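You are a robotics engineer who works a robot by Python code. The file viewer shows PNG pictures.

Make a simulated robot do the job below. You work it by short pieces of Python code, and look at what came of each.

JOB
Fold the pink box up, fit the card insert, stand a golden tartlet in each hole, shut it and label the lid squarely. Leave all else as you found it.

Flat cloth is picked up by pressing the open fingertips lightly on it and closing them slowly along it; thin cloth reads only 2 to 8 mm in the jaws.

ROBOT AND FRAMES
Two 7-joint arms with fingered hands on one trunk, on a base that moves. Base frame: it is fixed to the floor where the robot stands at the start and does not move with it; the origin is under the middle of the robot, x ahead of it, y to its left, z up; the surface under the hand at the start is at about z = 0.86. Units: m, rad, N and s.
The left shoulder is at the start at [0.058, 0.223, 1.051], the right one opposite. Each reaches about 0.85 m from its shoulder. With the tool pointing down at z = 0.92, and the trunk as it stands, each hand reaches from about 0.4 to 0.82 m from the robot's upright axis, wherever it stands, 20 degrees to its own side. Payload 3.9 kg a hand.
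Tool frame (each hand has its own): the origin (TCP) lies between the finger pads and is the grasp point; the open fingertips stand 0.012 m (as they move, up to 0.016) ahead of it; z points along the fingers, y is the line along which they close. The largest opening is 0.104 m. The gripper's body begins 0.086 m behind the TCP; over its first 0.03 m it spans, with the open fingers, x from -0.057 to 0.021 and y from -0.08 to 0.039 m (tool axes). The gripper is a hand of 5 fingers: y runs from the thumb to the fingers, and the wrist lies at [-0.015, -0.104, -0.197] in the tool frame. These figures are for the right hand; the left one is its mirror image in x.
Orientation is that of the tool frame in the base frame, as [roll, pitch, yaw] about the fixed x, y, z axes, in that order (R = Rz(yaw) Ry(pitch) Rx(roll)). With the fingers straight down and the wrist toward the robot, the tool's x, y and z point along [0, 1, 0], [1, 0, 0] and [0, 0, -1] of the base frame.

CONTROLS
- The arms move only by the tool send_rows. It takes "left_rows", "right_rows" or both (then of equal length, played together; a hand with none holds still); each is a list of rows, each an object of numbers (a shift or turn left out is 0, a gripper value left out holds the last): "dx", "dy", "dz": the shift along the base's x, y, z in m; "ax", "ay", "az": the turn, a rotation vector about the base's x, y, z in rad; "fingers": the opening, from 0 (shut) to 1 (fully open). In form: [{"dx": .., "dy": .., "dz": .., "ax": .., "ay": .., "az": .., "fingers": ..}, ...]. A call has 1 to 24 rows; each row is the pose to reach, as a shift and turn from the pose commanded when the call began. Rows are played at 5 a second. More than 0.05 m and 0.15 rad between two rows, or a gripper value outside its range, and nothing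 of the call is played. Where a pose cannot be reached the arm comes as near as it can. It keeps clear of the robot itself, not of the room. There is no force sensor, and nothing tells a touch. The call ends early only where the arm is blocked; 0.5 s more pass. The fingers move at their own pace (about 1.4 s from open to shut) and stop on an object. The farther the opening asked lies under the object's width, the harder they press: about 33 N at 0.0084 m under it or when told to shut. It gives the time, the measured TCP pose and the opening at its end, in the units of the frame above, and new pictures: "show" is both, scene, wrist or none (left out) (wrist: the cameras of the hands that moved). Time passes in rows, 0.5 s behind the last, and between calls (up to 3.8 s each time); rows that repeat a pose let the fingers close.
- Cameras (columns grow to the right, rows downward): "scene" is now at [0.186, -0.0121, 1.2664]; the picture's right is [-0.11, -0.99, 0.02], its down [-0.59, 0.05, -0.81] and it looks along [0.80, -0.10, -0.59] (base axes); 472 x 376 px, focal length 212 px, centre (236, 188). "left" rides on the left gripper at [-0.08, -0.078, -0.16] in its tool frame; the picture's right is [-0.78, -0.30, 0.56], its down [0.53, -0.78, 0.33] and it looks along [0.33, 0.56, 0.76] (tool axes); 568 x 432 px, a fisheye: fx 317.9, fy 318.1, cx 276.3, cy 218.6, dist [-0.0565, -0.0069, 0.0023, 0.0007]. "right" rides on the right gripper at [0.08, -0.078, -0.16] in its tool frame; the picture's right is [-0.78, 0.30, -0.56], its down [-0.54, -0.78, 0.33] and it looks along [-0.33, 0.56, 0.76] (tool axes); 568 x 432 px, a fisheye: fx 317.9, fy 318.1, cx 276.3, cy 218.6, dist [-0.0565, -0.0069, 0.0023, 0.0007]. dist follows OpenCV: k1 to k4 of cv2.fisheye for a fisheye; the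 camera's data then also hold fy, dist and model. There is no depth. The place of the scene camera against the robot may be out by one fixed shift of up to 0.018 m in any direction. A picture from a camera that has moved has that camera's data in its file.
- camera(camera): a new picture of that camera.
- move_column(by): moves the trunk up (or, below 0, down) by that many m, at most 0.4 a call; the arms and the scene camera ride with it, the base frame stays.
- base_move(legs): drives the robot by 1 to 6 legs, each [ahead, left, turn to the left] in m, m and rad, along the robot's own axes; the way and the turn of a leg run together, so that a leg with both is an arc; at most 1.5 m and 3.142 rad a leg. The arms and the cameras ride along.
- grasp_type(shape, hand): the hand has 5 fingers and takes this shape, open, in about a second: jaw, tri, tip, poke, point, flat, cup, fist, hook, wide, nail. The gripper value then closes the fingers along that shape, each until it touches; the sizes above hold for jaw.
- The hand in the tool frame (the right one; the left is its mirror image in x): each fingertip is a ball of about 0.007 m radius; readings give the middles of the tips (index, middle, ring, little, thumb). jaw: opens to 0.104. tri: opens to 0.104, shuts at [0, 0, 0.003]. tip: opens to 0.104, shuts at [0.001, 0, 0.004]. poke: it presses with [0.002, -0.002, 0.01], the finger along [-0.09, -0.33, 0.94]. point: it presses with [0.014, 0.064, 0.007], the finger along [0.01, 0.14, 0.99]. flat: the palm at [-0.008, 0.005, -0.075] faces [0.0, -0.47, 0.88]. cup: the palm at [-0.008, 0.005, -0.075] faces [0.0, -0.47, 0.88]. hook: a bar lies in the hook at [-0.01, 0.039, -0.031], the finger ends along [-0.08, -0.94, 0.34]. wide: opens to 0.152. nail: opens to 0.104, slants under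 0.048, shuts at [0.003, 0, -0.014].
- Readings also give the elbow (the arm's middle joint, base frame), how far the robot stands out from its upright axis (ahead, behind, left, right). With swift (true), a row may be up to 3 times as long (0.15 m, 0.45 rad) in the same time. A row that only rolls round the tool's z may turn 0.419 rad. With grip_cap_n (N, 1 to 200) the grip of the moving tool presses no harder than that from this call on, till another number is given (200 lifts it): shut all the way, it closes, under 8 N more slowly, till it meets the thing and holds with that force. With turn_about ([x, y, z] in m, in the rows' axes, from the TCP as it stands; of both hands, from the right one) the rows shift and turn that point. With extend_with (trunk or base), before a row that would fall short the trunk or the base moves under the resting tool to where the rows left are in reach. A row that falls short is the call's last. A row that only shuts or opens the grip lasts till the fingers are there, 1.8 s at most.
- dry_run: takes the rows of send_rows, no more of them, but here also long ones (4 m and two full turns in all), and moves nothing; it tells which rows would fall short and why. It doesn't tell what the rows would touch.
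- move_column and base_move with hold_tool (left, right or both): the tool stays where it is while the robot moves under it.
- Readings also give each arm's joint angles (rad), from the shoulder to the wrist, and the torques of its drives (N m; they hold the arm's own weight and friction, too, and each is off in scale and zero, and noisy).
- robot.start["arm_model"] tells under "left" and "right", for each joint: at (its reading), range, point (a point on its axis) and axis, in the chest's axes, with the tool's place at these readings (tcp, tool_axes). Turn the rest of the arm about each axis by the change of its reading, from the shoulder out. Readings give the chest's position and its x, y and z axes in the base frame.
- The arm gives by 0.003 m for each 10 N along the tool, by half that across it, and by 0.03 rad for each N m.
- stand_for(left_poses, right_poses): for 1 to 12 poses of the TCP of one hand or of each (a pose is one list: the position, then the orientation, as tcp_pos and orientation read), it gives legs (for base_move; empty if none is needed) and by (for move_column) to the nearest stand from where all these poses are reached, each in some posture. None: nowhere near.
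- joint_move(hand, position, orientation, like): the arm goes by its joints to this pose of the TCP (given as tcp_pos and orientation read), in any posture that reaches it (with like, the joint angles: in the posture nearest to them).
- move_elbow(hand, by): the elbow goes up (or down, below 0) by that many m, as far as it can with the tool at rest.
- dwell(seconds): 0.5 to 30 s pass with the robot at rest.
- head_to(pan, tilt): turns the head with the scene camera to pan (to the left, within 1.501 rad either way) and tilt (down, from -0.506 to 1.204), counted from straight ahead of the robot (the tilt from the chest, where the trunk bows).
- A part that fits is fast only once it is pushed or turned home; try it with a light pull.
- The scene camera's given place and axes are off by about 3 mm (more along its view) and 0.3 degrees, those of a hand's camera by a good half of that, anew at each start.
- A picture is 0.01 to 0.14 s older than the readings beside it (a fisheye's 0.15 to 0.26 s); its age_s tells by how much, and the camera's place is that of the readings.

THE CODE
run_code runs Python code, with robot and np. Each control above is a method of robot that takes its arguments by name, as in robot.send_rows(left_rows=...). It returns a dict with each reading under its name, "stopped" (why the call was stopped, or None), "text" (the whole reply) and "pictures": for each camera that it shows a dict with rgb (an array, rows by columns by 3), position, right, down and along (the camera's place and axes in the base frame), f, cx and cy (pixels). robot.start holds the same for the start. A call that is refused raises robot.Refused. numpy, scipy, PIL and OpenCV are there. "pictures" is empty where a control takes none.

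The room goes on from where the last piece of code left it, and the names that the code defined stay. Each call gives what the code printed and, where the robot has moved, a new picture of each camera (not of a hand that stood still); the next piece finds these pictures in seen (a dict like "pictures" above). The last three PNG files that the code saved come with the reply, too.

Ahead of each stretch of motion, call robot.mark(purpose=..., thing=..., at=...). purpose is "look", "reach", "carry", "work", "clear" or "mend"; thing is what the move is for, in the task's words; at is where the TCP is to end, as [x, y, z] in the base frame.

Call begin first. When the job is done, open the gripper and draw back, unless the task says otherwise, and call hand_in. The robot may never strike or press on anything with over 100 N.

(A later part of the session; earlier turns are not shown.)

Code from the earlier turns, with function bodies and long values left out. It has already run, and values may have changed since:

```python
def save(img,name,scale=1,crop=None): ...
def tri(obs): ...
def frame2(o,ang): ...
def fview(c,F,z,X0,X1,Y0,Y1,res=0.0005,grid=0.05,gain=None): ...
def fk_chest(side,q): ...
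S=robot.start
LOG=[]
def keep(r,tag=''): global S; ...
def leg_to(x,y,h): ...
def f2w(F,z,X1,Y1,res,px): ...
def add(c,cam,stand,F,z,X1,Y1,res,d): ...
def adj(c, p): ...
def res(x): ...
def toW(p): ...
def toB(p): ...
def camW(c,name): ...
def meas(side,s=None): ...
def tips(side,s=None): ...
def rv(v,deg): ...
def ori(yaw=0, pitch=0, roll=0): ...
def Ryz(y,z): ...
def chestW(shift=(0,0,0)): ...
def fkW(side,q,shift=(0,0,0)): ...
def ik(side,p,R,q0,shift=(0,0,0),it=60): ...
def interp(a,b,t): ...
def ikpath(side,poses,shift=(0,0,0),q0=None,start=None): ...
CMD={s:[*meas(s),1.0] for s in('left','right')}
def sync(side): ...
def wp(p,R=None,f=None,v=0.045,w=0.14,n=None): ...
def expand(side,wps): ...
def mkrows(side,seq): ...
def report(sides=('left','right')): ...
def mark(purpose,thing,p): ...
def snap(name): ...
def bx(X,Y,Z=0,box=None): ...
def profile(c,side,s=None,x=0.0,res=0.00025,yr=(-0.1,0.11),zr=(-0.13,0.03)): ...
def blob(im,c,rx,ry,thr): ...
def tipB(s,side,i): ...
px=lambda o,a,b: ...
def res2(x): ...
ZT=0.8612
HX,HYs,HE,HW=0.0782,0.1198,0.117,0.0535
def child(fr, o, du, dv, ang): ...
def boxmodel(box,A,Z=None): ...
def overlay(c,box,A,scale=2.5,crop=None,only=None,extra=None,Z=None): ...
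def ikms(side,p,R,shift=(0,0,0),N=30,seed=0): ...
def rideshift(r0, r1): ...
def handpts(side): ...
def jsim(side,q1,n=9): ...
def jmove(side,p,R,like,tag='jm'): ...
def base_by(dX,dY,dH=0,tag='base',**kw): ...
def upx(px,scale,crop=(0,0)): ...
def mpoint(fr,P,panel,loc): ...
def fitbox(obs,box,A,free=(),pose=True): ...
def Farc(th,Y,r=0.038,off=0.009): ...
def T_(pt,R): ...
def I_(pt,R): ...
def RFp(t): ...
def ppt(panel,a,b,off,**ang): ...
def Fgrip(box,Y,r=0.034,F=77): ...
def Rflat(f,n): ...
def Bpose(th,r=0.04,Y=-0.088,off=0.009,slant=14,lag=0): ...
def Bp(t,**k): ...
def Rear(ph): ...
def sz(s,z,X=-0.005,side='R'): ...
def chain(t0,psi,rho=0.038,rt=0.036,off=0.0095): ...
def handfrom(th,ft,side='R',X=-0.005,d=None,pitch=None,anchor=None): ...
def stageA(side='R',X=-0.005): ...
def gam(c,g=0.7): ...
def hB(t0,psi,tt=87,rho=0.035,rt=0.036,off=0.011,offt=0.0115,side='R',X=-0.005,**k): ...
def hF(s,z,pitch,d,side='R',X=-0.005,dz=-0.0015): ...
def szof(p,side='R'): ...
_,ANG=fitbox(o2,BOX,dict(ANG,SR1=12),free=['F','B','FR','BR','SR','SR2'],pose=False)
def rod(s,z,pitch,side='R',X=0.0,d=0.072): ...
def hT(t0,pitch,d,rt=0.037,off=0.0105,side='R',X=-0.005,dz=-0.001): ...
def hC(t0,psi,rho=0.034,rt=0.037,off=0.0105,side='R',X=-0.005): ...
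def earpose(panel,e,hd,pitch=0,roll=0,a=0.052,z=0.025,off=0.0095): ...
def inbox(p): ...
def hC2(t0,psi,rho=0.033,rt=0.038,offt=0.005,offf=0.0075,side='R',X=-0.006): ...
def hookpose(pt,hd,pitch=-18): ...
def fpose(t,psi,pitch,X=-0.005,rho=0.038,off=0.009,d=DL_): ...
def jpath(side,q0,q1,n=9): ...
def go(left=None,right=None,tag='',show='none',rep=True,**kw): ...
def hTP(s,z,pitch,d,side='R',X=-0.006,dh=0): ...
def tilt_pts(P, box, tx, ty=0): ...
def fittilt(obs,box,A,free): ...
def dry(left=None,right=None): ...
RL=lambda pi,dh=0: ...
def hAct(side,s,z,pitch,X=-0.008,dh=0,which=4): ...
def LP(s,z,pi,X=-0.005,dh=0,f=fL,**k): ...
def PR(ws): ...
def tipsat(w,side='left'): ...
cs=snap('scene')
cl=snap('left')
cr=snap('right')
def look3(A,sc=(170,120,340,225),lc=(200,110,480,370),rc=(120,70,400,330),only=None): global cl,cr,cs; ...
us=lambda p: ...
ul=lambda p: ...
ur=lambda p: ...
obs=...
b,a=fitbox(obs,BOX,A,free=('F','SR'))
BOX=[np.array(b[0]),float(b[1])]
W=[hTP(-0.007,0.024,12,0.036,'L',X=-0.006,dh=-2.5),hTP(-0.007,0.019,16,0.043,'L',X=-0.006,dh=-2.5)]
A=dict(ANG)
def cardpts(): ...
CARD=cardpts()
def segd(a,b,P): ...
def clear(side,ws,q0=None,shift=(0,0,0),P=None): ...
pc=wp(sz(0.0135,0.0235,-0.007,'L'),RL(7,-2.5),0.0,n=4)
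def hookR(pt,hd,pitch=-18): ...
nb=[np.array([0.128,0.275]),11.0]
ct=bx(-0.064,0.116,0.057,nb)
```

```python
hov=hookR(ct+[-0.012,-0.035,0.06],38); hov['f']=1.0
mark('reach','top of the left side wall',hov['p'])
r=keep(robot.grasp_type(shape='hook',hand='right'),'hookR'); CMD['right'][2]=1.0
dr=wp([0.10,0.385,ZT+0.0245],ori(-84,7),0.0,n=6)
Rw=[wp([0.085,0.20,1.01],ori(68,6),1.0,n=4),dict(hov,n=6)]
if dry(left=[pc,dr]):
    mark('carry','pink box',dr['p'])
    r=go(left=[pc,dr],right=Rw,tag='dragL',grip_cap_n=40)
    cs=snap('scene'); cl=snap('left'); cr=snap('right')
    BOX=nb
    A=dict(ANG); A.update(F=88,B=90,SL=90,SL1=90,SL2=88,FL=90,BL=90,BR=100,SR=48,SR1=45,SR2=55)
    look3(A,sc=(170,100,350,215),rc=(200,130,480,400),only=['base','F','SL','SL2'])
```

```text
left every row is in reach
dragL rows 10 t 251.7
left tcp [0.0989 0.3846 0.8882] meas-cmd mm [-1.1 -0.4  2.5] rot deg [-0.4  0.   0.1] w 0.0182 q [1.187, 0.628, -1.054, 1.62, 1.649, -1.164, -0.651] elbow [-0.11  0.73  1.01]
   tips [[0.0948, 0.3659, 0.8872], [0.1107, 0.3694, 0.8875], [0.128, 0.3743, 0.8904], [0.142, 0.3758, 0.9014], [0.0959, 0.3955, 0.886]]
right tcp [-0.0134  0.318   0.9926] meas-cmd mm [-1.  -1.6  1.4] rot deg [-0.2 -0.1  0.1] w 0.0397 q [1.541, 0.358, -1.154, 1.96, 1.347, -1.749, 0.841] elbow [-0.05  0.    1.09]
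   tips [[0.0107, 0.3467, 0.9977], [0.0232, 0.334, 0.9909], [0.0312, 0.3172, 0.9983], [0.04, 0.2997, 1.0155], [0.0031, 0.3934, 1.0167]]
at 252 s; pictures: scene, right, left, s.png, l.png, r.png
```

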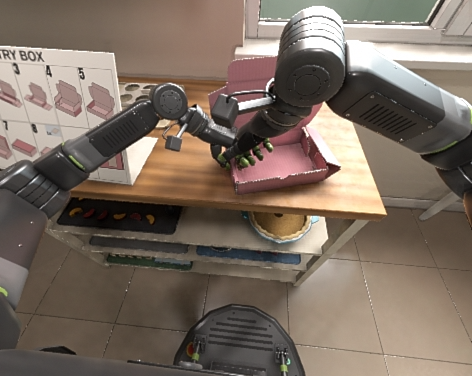

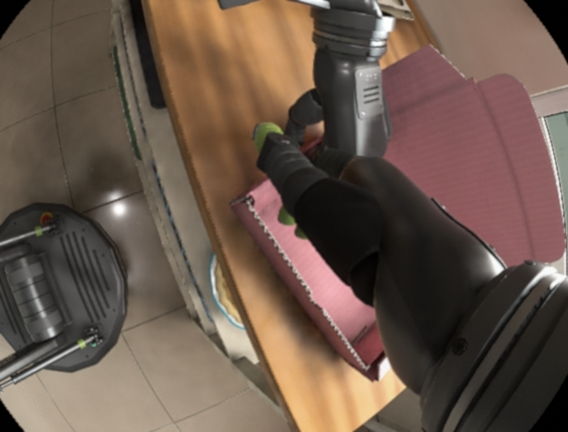

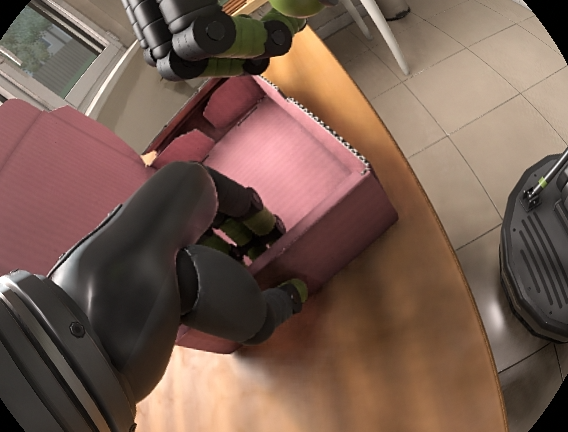

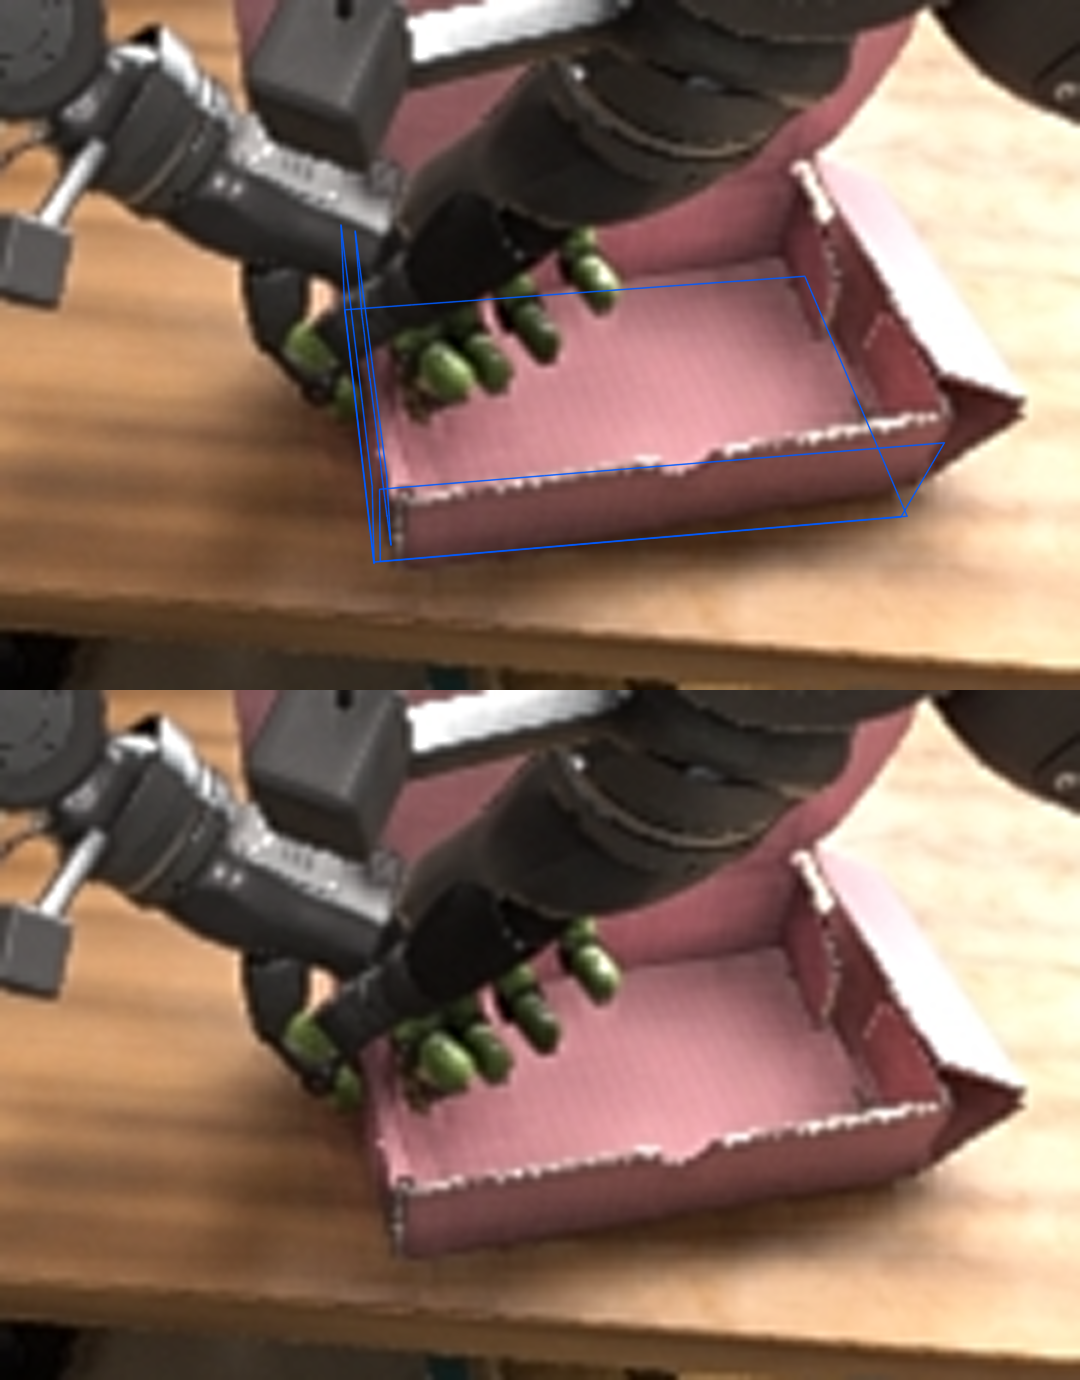

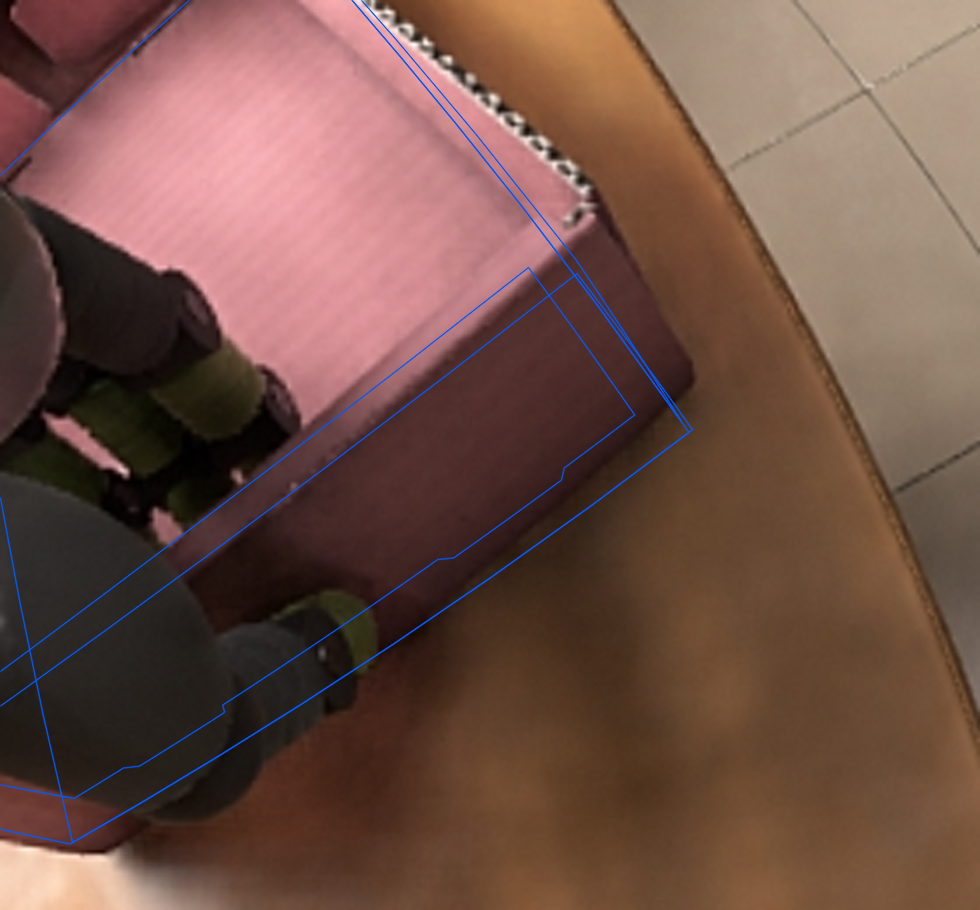

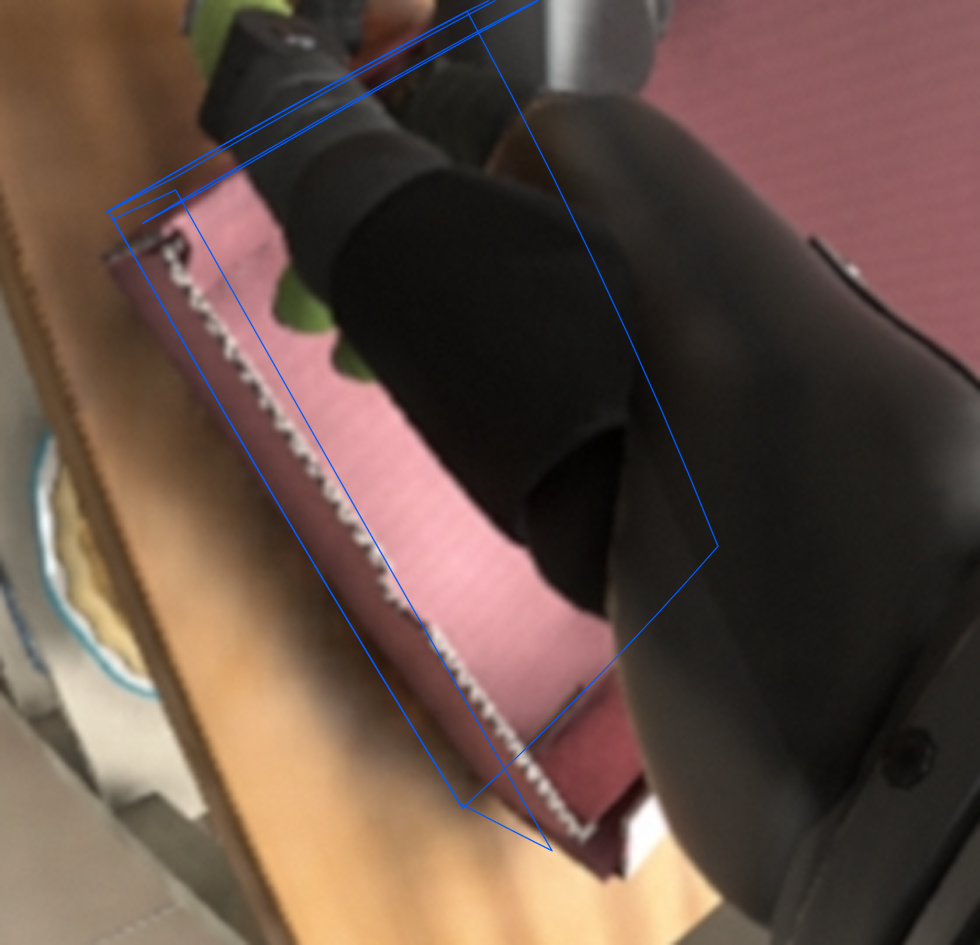

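```python
for i,(tag,s) in enumerate(LOG):
    if i>len(LOG)-62 and 'right_fingertips' in s:
        t=np.array(s['right_fingertips']); tl=np.array(s['left_fingertips']); p,R=meas('right',s); pl,Rl=meas('left',s)
        print(i,tag,s['t'],'R w',s['right_width'],'gap',(t[:3,1]-t[4,1]).round(4),'z',tips('right',s)[[0,1,4],2].round(4)-ZT,'| L w',s['left_width'],(tl[:3,1]-tl[4,1]).round(4))
us=lambda p:upx(p,6,(170,100)); ul=lambda p:upx(p,3.5,(200,110)); ur=lambda p:upx(p,3.5,(200,130))
obs=[(cs,'F',(0,HE),us((403,563))),(cs,'F',(HW,HE),us((405,495))),(cs,'F',(HW,-HE),us((945,412))),(cs,'F',(0,-HE),us((915,487))),(cs,'B',(0,-HE),us((790,257))),
(cl,'SL',(0,-0.079),ul((694,378))),(cl,'F',(HW,HE),ul((592,200))),
(cr,'F',(HW,HE),ur((168,245))),(cr,'F',(HW,-HE),ur((582,835))),(cr,'SL',(0,-0.079),ur((105,258)))]
b,a=fitbox(obs,BOX,A,free=('F',))
print(fittilt(obs,b,a,('F',))[2])
```

```text
28 flat 86.4 R w 0.0962 gap [0.0367 0.0441 0.0394] z [0.1725 0.173  0.1646] | L w 0.0 [0.0118 0.0109 0.0086]
29 turn2 87.7 R w 0.0962 gap [0.0406 0.0471 0.0412] z [0.1793 0.1779 0.1667] | L w 0.0 [0.0122 0.012  0.0093]
30 Lhold3 92.5 R w 0.0962 gap [0.0406 0.0471 0.0412] z [0.1807 0.1794 0.168 ] | L w 0.0852 [0.0988 0.0992 0.099 ]
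31 Bpre 96.6 R w 0.0962 gap [0.0406 0.048  0.0412] z [0.0618 0.0418 0.0883] | L w 0.0853 [0.0988 0.098  0.099 ]
32 Bpre 99.8 R w 0.0962 gap [0.0406 0.0486 0.0412] z [-0.0328 -0.0285 -0.041 ] | L w 0.0858 [0.0988 0.0996 0.099 ]
33 Bup1 103.5 R w 0.0962 gap [0.0385 0.0502 0.0402] z [0.0685 0.0462 0.0979] | L w 0.0859 [0.0988 0.0996 0.099 ]
34 Bup2 105.5 R w 0.0 gap [0.0402 0.0522 0.0411] z [0.0497 0.0349 0.0745] | L w 0.0855 [0.0988 0.0979 0.099 ]
35 Bback 109.0 R w 0.096 gap [0.0394 0.0466 0.0403] z [0.09   0.0679 0.1171] | L w 0.0857 [0.0988 0.0979 0.099 ]
36 Lhold4 113.9 R w 0.096 gap [0.0394 0.0466 0.0403] z [0.089  0.0669 0.1161] | L w 0.0757 [0.0919 0.0908 0.0937]
37 jaw 114.8 R w 0.0975 gap [0.1121 0.115  0.1147] z [0.0848 0.0682 0.0923] | L w 0.0765 [0.0931 0.0907 0.0937]
38 earBRpre 118.9 R w 0.0 gap [0.0049 0.0035 0.0056] z [0.0157 0.0154 0.0141] | L w 0.0759 [0.0871 0.0862 0.09  ]
39 earBR 123.5 R w 0.0 gap [0.0051 0.0037 0.0058] z [0.0384 0.0385 0.0377] | L w 0.0758 [0.089  0.0874 0.0911]
40 SRpre 128.7 R w 0.0504 gap [0.0657 0.0658 0.067 ] z [-0.0217 -0.0217 -0.0866] | L w 0.0762 [0.089  0.0874 0.0911]
41 SRA 131.7 R w 0.0516 gap [0.066 0.067 0.067] z [0.0953 0.0956 0.0381] | L w 0.0763 [0.0902 0.0887 0.0923]
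42 SRA2 132.5 R w 0.0509 gap [0.066 0.067 0.067] z [0.0973 0.0978 0.0361] | L w 0.0763 [0.0902 0.0887 0.0923]
43 SRB 135.2 R w 0.0373 gap [0.0441 0.0443 0.0489] z [0.0745 0.0737 0.0477] | L w 0.0763 [0.09   0.0885 0.0921]
44 SRB2 137.6 R w 0.0597 gap [0.0726 0.0752 0.0738] z [0.0686 0.0698 0.0271] | L w 0.0766 [0.09   0.0885 0.0921]
45 SRrel 139.8 R w 0.0579 gap [0.0726 0.0725 0.0738] z [0.1638 0.1637 0.0912] | L w 0.0766 [0.09   0.0885 0.0921]
46 SRrod 141.7 R w 0.0589 gap [0.0748 0.0747 0.076 ] z [0.158  0.158  0.0837] | L w 0.0767 [0.09   0.0885 0.0921]
47 SRrod2 143.5 R w 0.0581 gap [0.0738 0.0737 0.075 ] z [0.1084 0.1083 0.0346] | L w 0.0766 [0.09   0.0885 0.0921]
48 SRrod3 145.7 R w 0.0576 gap [0.0731 0.073  0.0743] z [0.1734 0.1734 0.1006] | L w 0.0766 [0.09   0.0885 0.0921]
49 SRA3 149.2 R w 0.0586 gap [0.074  0.0739 0.0752] z [0.0858 0.0859 0.036 ] | L w 0.0766 [0.09   0.0891 0.0921]
50 rollR1 151.0 R w 0.0481 gap [0.0612 0.0642 0.058 ] z [0.0594 0.0601 0.0426] | L w 0.0768 [0.09   0.0887 0.0921]
51 dragout 152.5 R w 0.0462 gap [0.0592 0.0622 0.0543] z [0.0572 0.0582 0.0425] | L w 0.0773 [0.0901 0.0892 0.0904]
52 earFL 157.3 R w 0.0458 gap [0.0604 0.0619 0.0538] z [0.0597 0.0603 0.0432] | L w 0.0001 [0.0042 0.0012 0.003 ]
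53 earBL 163.3 R w 0.0458 gap [0.0604 0.0619 0.0538] z [0.0595 0.0601 0.043 ] | L w 0.0358 [0.0523 0.0527 0.0537]
54 hook 164.9 R w 0.0458 gap [0.0604 0.0619 0.0538] z [0.0595 0.0601 0.043 ] | L w 0.0399 [-0.0138 -0.009  -0.0156]
55 Lears 166.6 R w 0.0462 gap [0.0604 0.0619 0.055 ] z [0.0591 0.0598 0.0429] | L w 0.0397 [-0.0162 -0.0105 -0.0187]
56 ease 168.4 R w 0.0462 gap [0.0611 0.0628 0.0554] z [0.0705 0.0705 0.0362] | L w 0.0398 [-0.0152 -0.0105 -0.0187]
57 rollR2 170.5 R w 0.0319 gap [0.0489 0.0535 0.0462] z [0.0515 0.0512 0.0542] | L w 0.0401 [-0.0152 -0.0105 -0.0161]
58 wallup 172.6 R w 0.0305 gap [0.0433 0.0467 0.0429] z [0.0547 0.0556 0.0433] | L w 0.0397 [-0.0152 -0.0105 -0.018 ]
59 rollR3 174.4 R w 0.0135 gap [0.0159 0.0174 0.0174] z [0.0374 0.0386 0.0409] | L w 0.0401 [-0.0133 -0.0105 -0.0166]
60 seatR 176.3 R w 0.0106 gap [0.0156 0.017  0.0165] z [0.0367 0.0362 0.0387] | L w 0.0401 [-0.0148 -0.0105 -0.0169]
61 testR 178.0 R w 0.033 gap [0.0474 0.0482 0.0467] z [0.0331 0.0328 0.0359] | L w 0.0398 [-0.0148 -0.0105 -0.0177]
62 pinchR 180.2 R w 0.0187 gap [0.0231 0.0249 0.0255] z [0.0242 0.0263 0.0245] | L w 0.0401 [-0.0148 -0.0105 -0.0177]
63 pinchR2 181.3 R w 0.0155 gap [0.0196 0.0204 0.0215] z [0.0249 0.0252 0.0246] | L w 0.0401 [-0.0156 -0.0105 -0.0177]
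64 Lover 184.2 R w 0.0118 gap [0.0195 0.0182 0.0186] z [0.0228 0.024  0.0233] | L w 0.0402 [-0.0143 -0.0105 -0.017 ]
65 topR 185.6 R w 0.0111 gap [0.0184 0.0182 0.0186] z [0.0238 0.0243 0.0236] | L w 0.0388 [-0.0143 -0.0167 -0.017 ]
66 topR2 186.5 R w 0.0105 gap [0.0189 0.0173 0.0172] z [0.0253 0.0251 0.0251] | L w 0.0387 [-0.0143 -0.0171 -0.017 ]
67 testR2 189.2 R w 0.0272 gap [0.0409 0.0407 0.0412] z [0.0245 0.0243 0.0188] | L w 0.0399 [-0.0143 -0.0109 -0.017 ]
68 jawL 190.2 R w 0.0272 gap [0.0409 0.0407 0.0412] z [0.0241 0.024  0.0186] | L w 0.0973 [0.111  0.1131 0.111 ]
69 gripR 191.0 R w 0.0128 gap [0.0267 0.0259 0.0253] z [0.0245 0.0246 0.0221] | L w 0.0969 [0.1171 0.1181 0.1179]
70 base3 193.6 R w 0.0023 gap [0.0182 0.0147 0.0107] z [0.0249 0.0256 0.0242] | L w 0.0969 [0.1171 0.1181 0.1179]
71 turn3 202.5 R w 0.0026 gap [0.0184 0.0175 0.0162] z [0.0232 0.0229 0.023 ] | L w 0.0513 [0.0675 0.068  0.0687]
72 jm 208.3 R w 0.0018 gap [0.0208 0.0173 0.0142] z [0.0229 0.0231 0.0235] | L w 0.0513 [0.0675 0.068  0.0687]
73 turn4 209.4 R w 0.0023 gap [0.0186 0.0171 0.0136] z [0.0227 0.0233 0.0239] | L w 0.0513 [0.0675 0.068  0.0687]
74 SLup 213.4 R w 0.0898 gap [0.0947 0.0983 0.0924] z [0.0079 0.0096 0.0131] | L w 0.0458 [0.0602 0.0615 0.0615]
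75 pin1 215.6 R w 0.0381 gap [0.0504 0.049  0.0626] z [0.0748 0.0738 0.0448] | L w 0.0458 [0.0613 0.0615 0.0615]
76 setdown 219.5 R w 0.0676 gap [0.0827 0.0833 0.0846] z [0.0846 0.085  0.0196] | L w 0.047 [0.0613 0.0615 0.0615]
77 hold5 223.4 R w 0.0383 gap [0.0393 0.0419 0.0447] z [0.0842 0.0866 0.057 ] | L w 0.0638 [0.0773 0.0778 0.0782]
78 pin2 228.4 R w 0.0458 gap [0.0618 0.0621 0.0608] z [0.0537 0.0545 0.0394] | L w 0.062 [0.0798 0.0766 0.0782]
79 pin3 231.1 R w 0.0489 gap [0.0619 0.0641 0.0597] z [0.0834 0.0845 0.0435] | L w 0.0621 [0.0793 0.0772 0.079 ]
80 pin4 232.7 R w 0.0451 gap [0.0597 0.0589 0.0612] z [0.0514 0.0525 0.0167] | L w 0.0621 [0.0799 0.0772 0.079 ]
81 toL 235.7 R w 0.0481 gap [0.0633 0.0629 0.0636] z [0.0527 0.0524 0.0134] | L w 0.0458 [0.0606 0.0612 0.0624]
82 upL 238.1 R w 0.0473 gap [0.0633 0.0627 0.0636] z [0.0529 0.0518 0.0134] | L w 0.0466 [0.0627 0.0595 0.0624]
83 rollL1 240.4 R w 0.0491 gap [0.0633 0.0641 0.0636] z [0.052  0.0519 0.0124] | L w 0.0412 [0.0506 0.0531 0.0497]
84 rollL2 242.2 R w 0.0485 gap [0.0636 0.0641 0.0636] z [0.0515 0.0517 0.0122] | L w 0.0248 [0.0281 0.0305 0.0296]
85 pinchL 245.0 R w 0.0966 gap [0.1103 0.1088 0.11  ] z [0.1609 0.1608 0.125 ] | L w 0.0194 [0.0244 0.0249 0.0227]
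86 easeL 246.5 R w 0.0966 gap [0.1103 0.1088 0.11  ] z [0.1618 0.1617 0.1259] | L w 0.0305 [0.0417 0.041  0.0388]
87 hookR 248.5 R w 0.0399 gap [-0.0147 -0.0088 -0.0174] z [0.1725 0.169  0.2029] | L w 0.0239 [0.0351 0.0337 0.0332]
88 dragL 251.7 R w 0.0397 gap [-0.0158 -0.0118 -0.0179] z [0.1365 0.1297 0.1555] | L w 0.0182 [0.0292 0.0275 0.0249]
fit [array([0.1326, 0.2748]), np.float64(16.02287989188062)] {'F': 85.7} res [1.2 1.3 1.3 1.6 1.8 0.3 2.9 2.9 1.3 3.3]
fit [array([0.1332, 0.2729]), np.float64(16.22769662915106)] tilt [ 0.3 -3.1] {'F': 89.3} res [2.  2.1 1.7 1.4 1.5 0.1 0.7 0.4 0.8 0.9]
[ 0.2737 -3.0728]
at 252 s; pictures: none, as the robot has not moved
```

```python
BOX=[np.array([0.1332,0.2729]),16.2]
ctop=lambda z,X=-0.061,s=0.004: sz(s,z,X,'L')
h1=hookR(ctop(0.078),BOX[1]+24); h1['n']=6
print(szof(tips('left'),'L').round(4))
if dry(right=[h1]):
    mark('reach','top of the left side wall',h1['p'])
    r=go(left=[wp(*CMD['left'])],right=[h1],tag='Rover',grip_cap_n=60)
    tl=np.array(S['left_fingertips']); print('gap',(tl[:3,1]-tl[4,1]).round(4))
    print(szof(tips('left'),'L').round(4)); print(szof(tips('right'),'L').round(4))
    look3(A,sc=(170,100,350,215),rc=(200,130,480,400),only=['base','F','SL','SL2'])
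```

```text
[[-0.011   0.0197  0.026 ]
 [ 0.0053  0.0209  0.0263]
 [ 0.0233  0.021   0.0292]
 [ 0.0372  0.0235  0.0402]
 [-0.0016 -0.0083  0.0248]]
right every row is in reach
Rover rows 6 t 253.4
left tcp [0.099  0.3846 0.8883] meas-cmd mm [-1.  -0.4  2.6] rot deg [-0.4  0.   0.1] w 0.0182 q [1.187, 0.628, -1.054, 1.62, 1.648, -1.164, -0.649] elbow [-0.11  0.73  1.01]
   tips [[0.0948, 0.3659, 0.8873], [0.1118, 0.3697, 0.8874], [0.128, 0.3742, 0.8905], [0.1421, 0.3757, 0.9015], [0.096, 0.3954, 0.8861]]
right tcp [-0.0008  0.3429  0.9509] meas-cmd mm [-0.5 -0.5 -1.3] rot deg [-0.2 -0.3 -0.3] w 0.0397 q [1.478, 0.304, -1.223, 1.895, 1.25, -1.672, 0.792] elbow [-0.05  0.02  1.08]
   tips [[0.0224, 0.3724, 0.956], [0.0353, 0.3601, 0.9493], [0.0439, 0.3436, 0.9567], [0.0532, 0.3263, 0.9739], [0.0133, 0.4188, 0.975]]
gap [0.0292 0.0272 0.0249]
[[-0.0109  0.0198  0.0261]
 [ 0.0065  0.0209  0.0262]
 [ 0.0233  0.0211  0.0293]
 [ 0.0372  0.0235  0.0403]
 [-0.0016 -0.0082  0.0249]]
[[-0.0786 -0.0067  0.0948]
 [-0.0697  0.0088  0.0881]
 [-0.0661  0.027   0.0955]
 [-0.0619  0.0462  0.1127]
 [-0.0744 -0.0537  0.1138]]
at 253 s; pictures: scene, right, s.png, l.png, r.png
```

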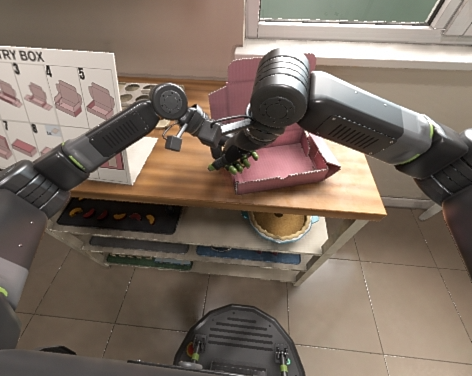

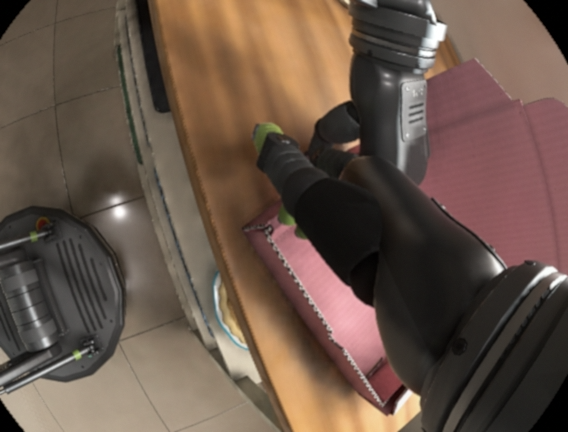

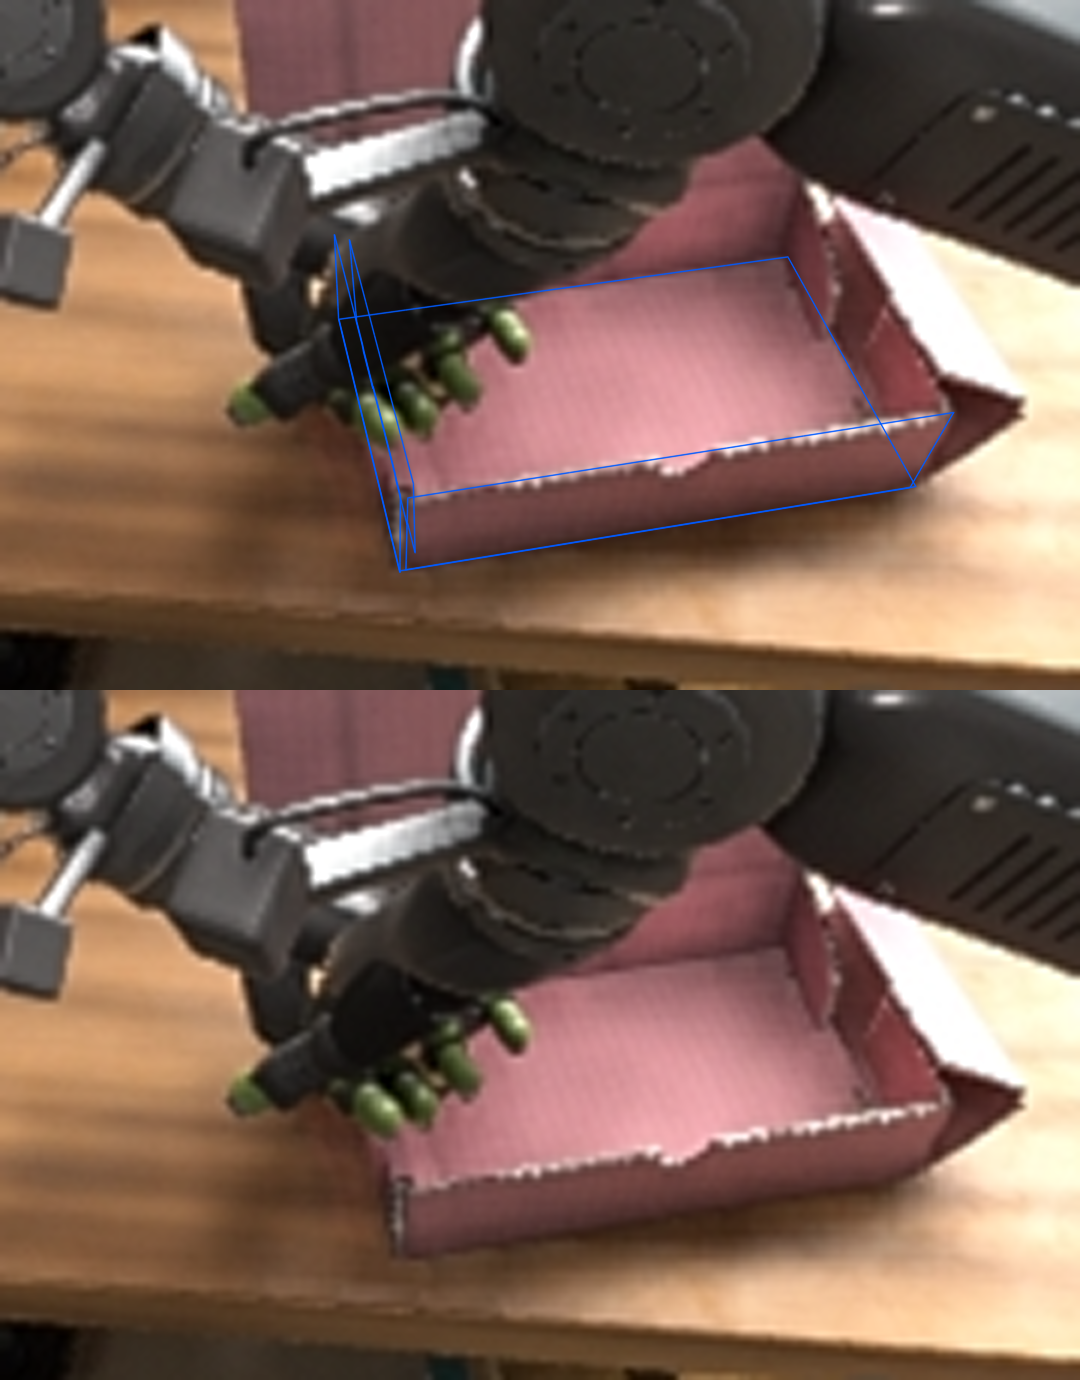

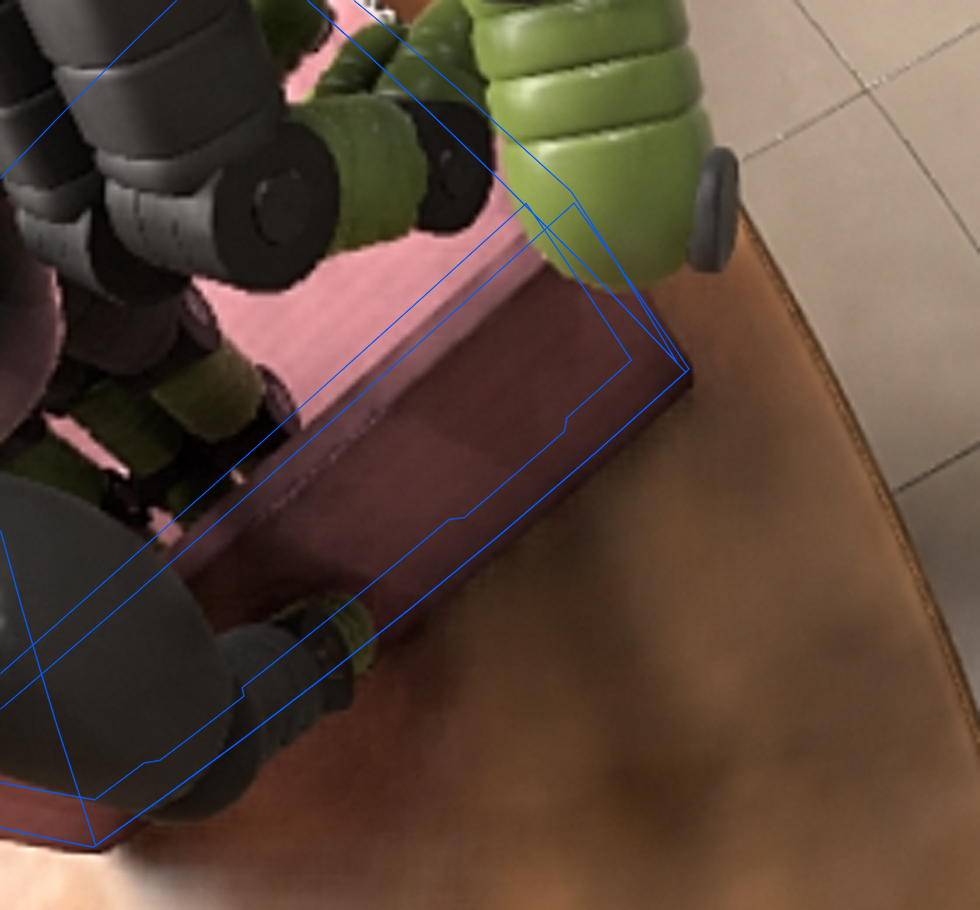

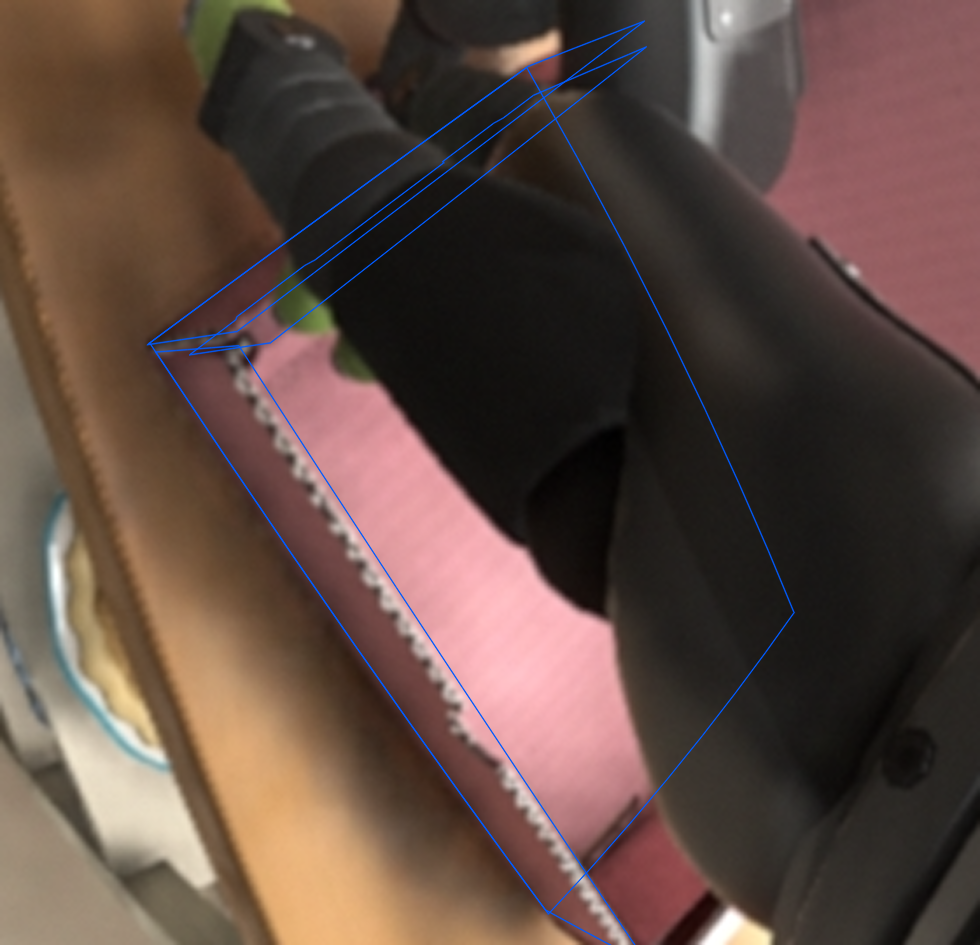

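```python
print(S['text'])
for i in (62,63,64,85,86,87,88,89): 
    s=LOG[i][1]; sd='right' if i<70 else 'left'
    print(i,LOG[i][0],np.array(s[sd+'_fingertips']).round(4).tolist(), {k:s[k] for k in s if k.startswith(sd) and ('grip' in k or 'fing' in k and 'tips' not in k)})
save(gam(cr,0.7) if False else cr,'r.png',8,crop=(230,190,330,280))
```

```text
t: 253.4
left_tcp_pos: [0.6922, -0.0264, 0.8883]
left_orientation: [3.013, 0.001, -0.647]
left_width: 0.0182
left_shape: jaw
left_fingertips: [[-0.0061, 0.0179, 0.0033], [0.0112, 0.0159, 0.003], [0.0278, 0.0136, -0.0005], [0.0419, 0.015, -0.0114], [-0.0018, -0.0113, 0.0008]]
left_joint angles: [1.187, 0.628, -1.054, 1.62, 1.648, -1.164, -0.649]
left_joint torques: [12.65, 2.05, 4.79, 1.75, -0.32, 0.33, -0.21]
left_elbow: [0.7743, 0.366, 1.007]
right_tcp_pos: [0.591, 0.0115, 0.9509]
right_orientation: [-2.829, 0.005, 1.514]
right_width: 0.0397
right_shape: hook
right_fingertips: [[0.0077, 0.0333, -0.0162], [-0.01, 0.0373, -0.0103], [-0.0282, 0.0312, -0.016], [-0.0475, 0.0222, -0.0311], [0.049, 0.0491, -0.0415]]
right_joint angles: [1.478, 0.304, -1.223, 1.895, 1.25, -1.672, 0.792]
right_joint torques: [17.12, -0.76, 6.76, -0.95, -0.19, 0.35, 0.03]
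right_elbow: [0.3322, -0.1901, 1.0757]
left joints allow a turn about the tool's z of: [2.443, -1.396]
right joints allow a turn about the tool's z of: [2.269, -2.443]
trunk travel left (down, up): [-0.242, 0.15]
robot x, y, heading: [0.2918, 0.2702, -0.762]
stands out: [0.558, 0.397, 0.482, 0.368]
chest position: [0.2882, 0.2733, 1.1271]
chest axes: [[0.7222, -0.6868, -0.0825], [0.6891, 0.7247, -0.0009], [0.0604, -0.0562, 0.9966]]
head pan, tilt: [0.099, 0.848]
62 pinchR [[0.0058, 0.0158, 0.0045], [-0.0111, 0.0176, 0.0027], [-0.0272, 0.0182, 0.0004], [-0.0429, 0.0176, -0.0116], [0.0012, -0.0073, 0.0002]] {}
63 pinchR2 [[0.0056, 0.014, 0.0029], [-0.0116, 0.0148, 0.0028], [-0.0265, 0.0159, -0.0008], [-0.041, 0.0164, -0.0127], [0.0006, -0.0056, -0.0002]] {}
64 Lover [[0.0042, 0.014, 0.0045], [-0.0108, 0.0127, 0.0031], [-0.0267, 0.0131, -0.0004], [-0.042, 0.0141, -0.0134], [0.0013, -0.0055, 0.0007]] {}
85 pinchL [[-0.0046, 0.0168, 0.0027], [0.0111, 0.0173, 0.0022], [0.0287, 0.0151, 0.0004], [0.0431, 0.0144, -0.0123], [0.0001, -0.0076, -0.001]] {}
86 easeL [[-0.0066, 0.0236, 0.0046], [0.0115, 0.0229, 0.0045], [0.028, 0.0207, 0.0009], [0.0421, 0.0206, -0.0117], [-0.0003, -0.0181, 0.0022]] {}
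87 hookR [[-0.0059, 0.0202, 0.0049], [0.0106, 0.0188, 0.0041], [0.0273, 0.0183, 0.0002], [0.0426, 0.0156, -0.0121], [0.0008, -0.0149, 0.0019]] {}
88 dragL [[-0.0061, 0.0179, 0.0033], [0.0101, 0.0162, 0.0028], [0.0278, 0.0136, -0.0005], [0.0419, 0.015, -0.0114], [-0.0018, -0.0113, 0.0008]] {}
89 Rover [[-0.0061, 0.0179, 0.0033], [0.0112, 0.0159, 0.003], [0.0278, 0.0136, -0.0005], [0.0419, 0.015, -0.0114], [-0.0018, -0.0113, 0.0008]] {}
at 253 s; pictures: r.png
```

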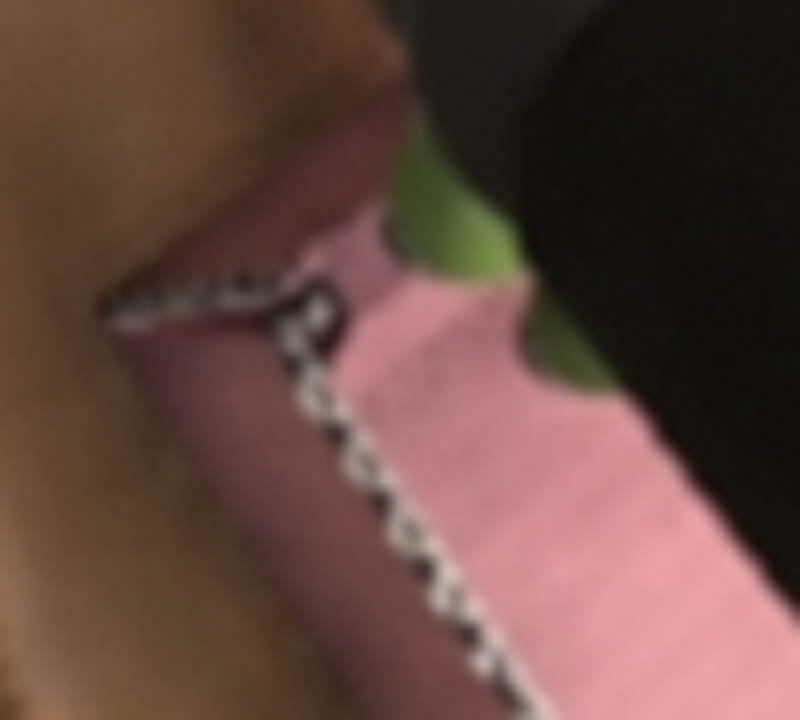

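```python
def gap(side):
    t=np.array(S[side+'_fingertips']); return (t[:3,1]-t[4,1]).round(4)
w=wp(CMD['left'][0]+[0,0,0.003],ori(-84,12),0.0,n=3)
mark('work','left side wall of the pink box',w['p'])
r=go(left=[w],tag='sqL',grip_cap_n=200)
print('gap',gap('left')); print(szof(tips('left'),'L').round(4))
look3(A,sc=(170,100,350,215),rc=(200,130,480,400),only=['base','F','SL','SL2'])
```

```text
sqL rows 3 t 254.5
left tcp [0.0993 0.3844 0.8892] meas-cmd mm [-0.7 -0.6  0.5] rot deg [-0.3  0.1  0.1] w 0.0174 q [1.138, 0.649, -1.009, 1.62, 1.702, -1.122, -0.712] elbow [-0.12  0.73  1.  ]
   tips [[0.0955, 0.3651, 0.8885], [0.1117, 0.3689, 0.8898], [0.1278, 0.3713, 0.8927], [0.1423, 0.3766, 0.9034], [0.0988, 0.3935, 0.8866]]
gap [0.0277 0.0259 0.0259]
[[-0.0105  0.0208  0.0273]
 [ 0.0062  0.0216  0.0286]
 [ 0.0222  0.0238  0.0315]
 [ 0.0377  0.0227  0.0422]
 [ 0.0006 -0.0056  0.0254]]
at 255 s; pictures: scene, left, s.png, l.png, r.png
```

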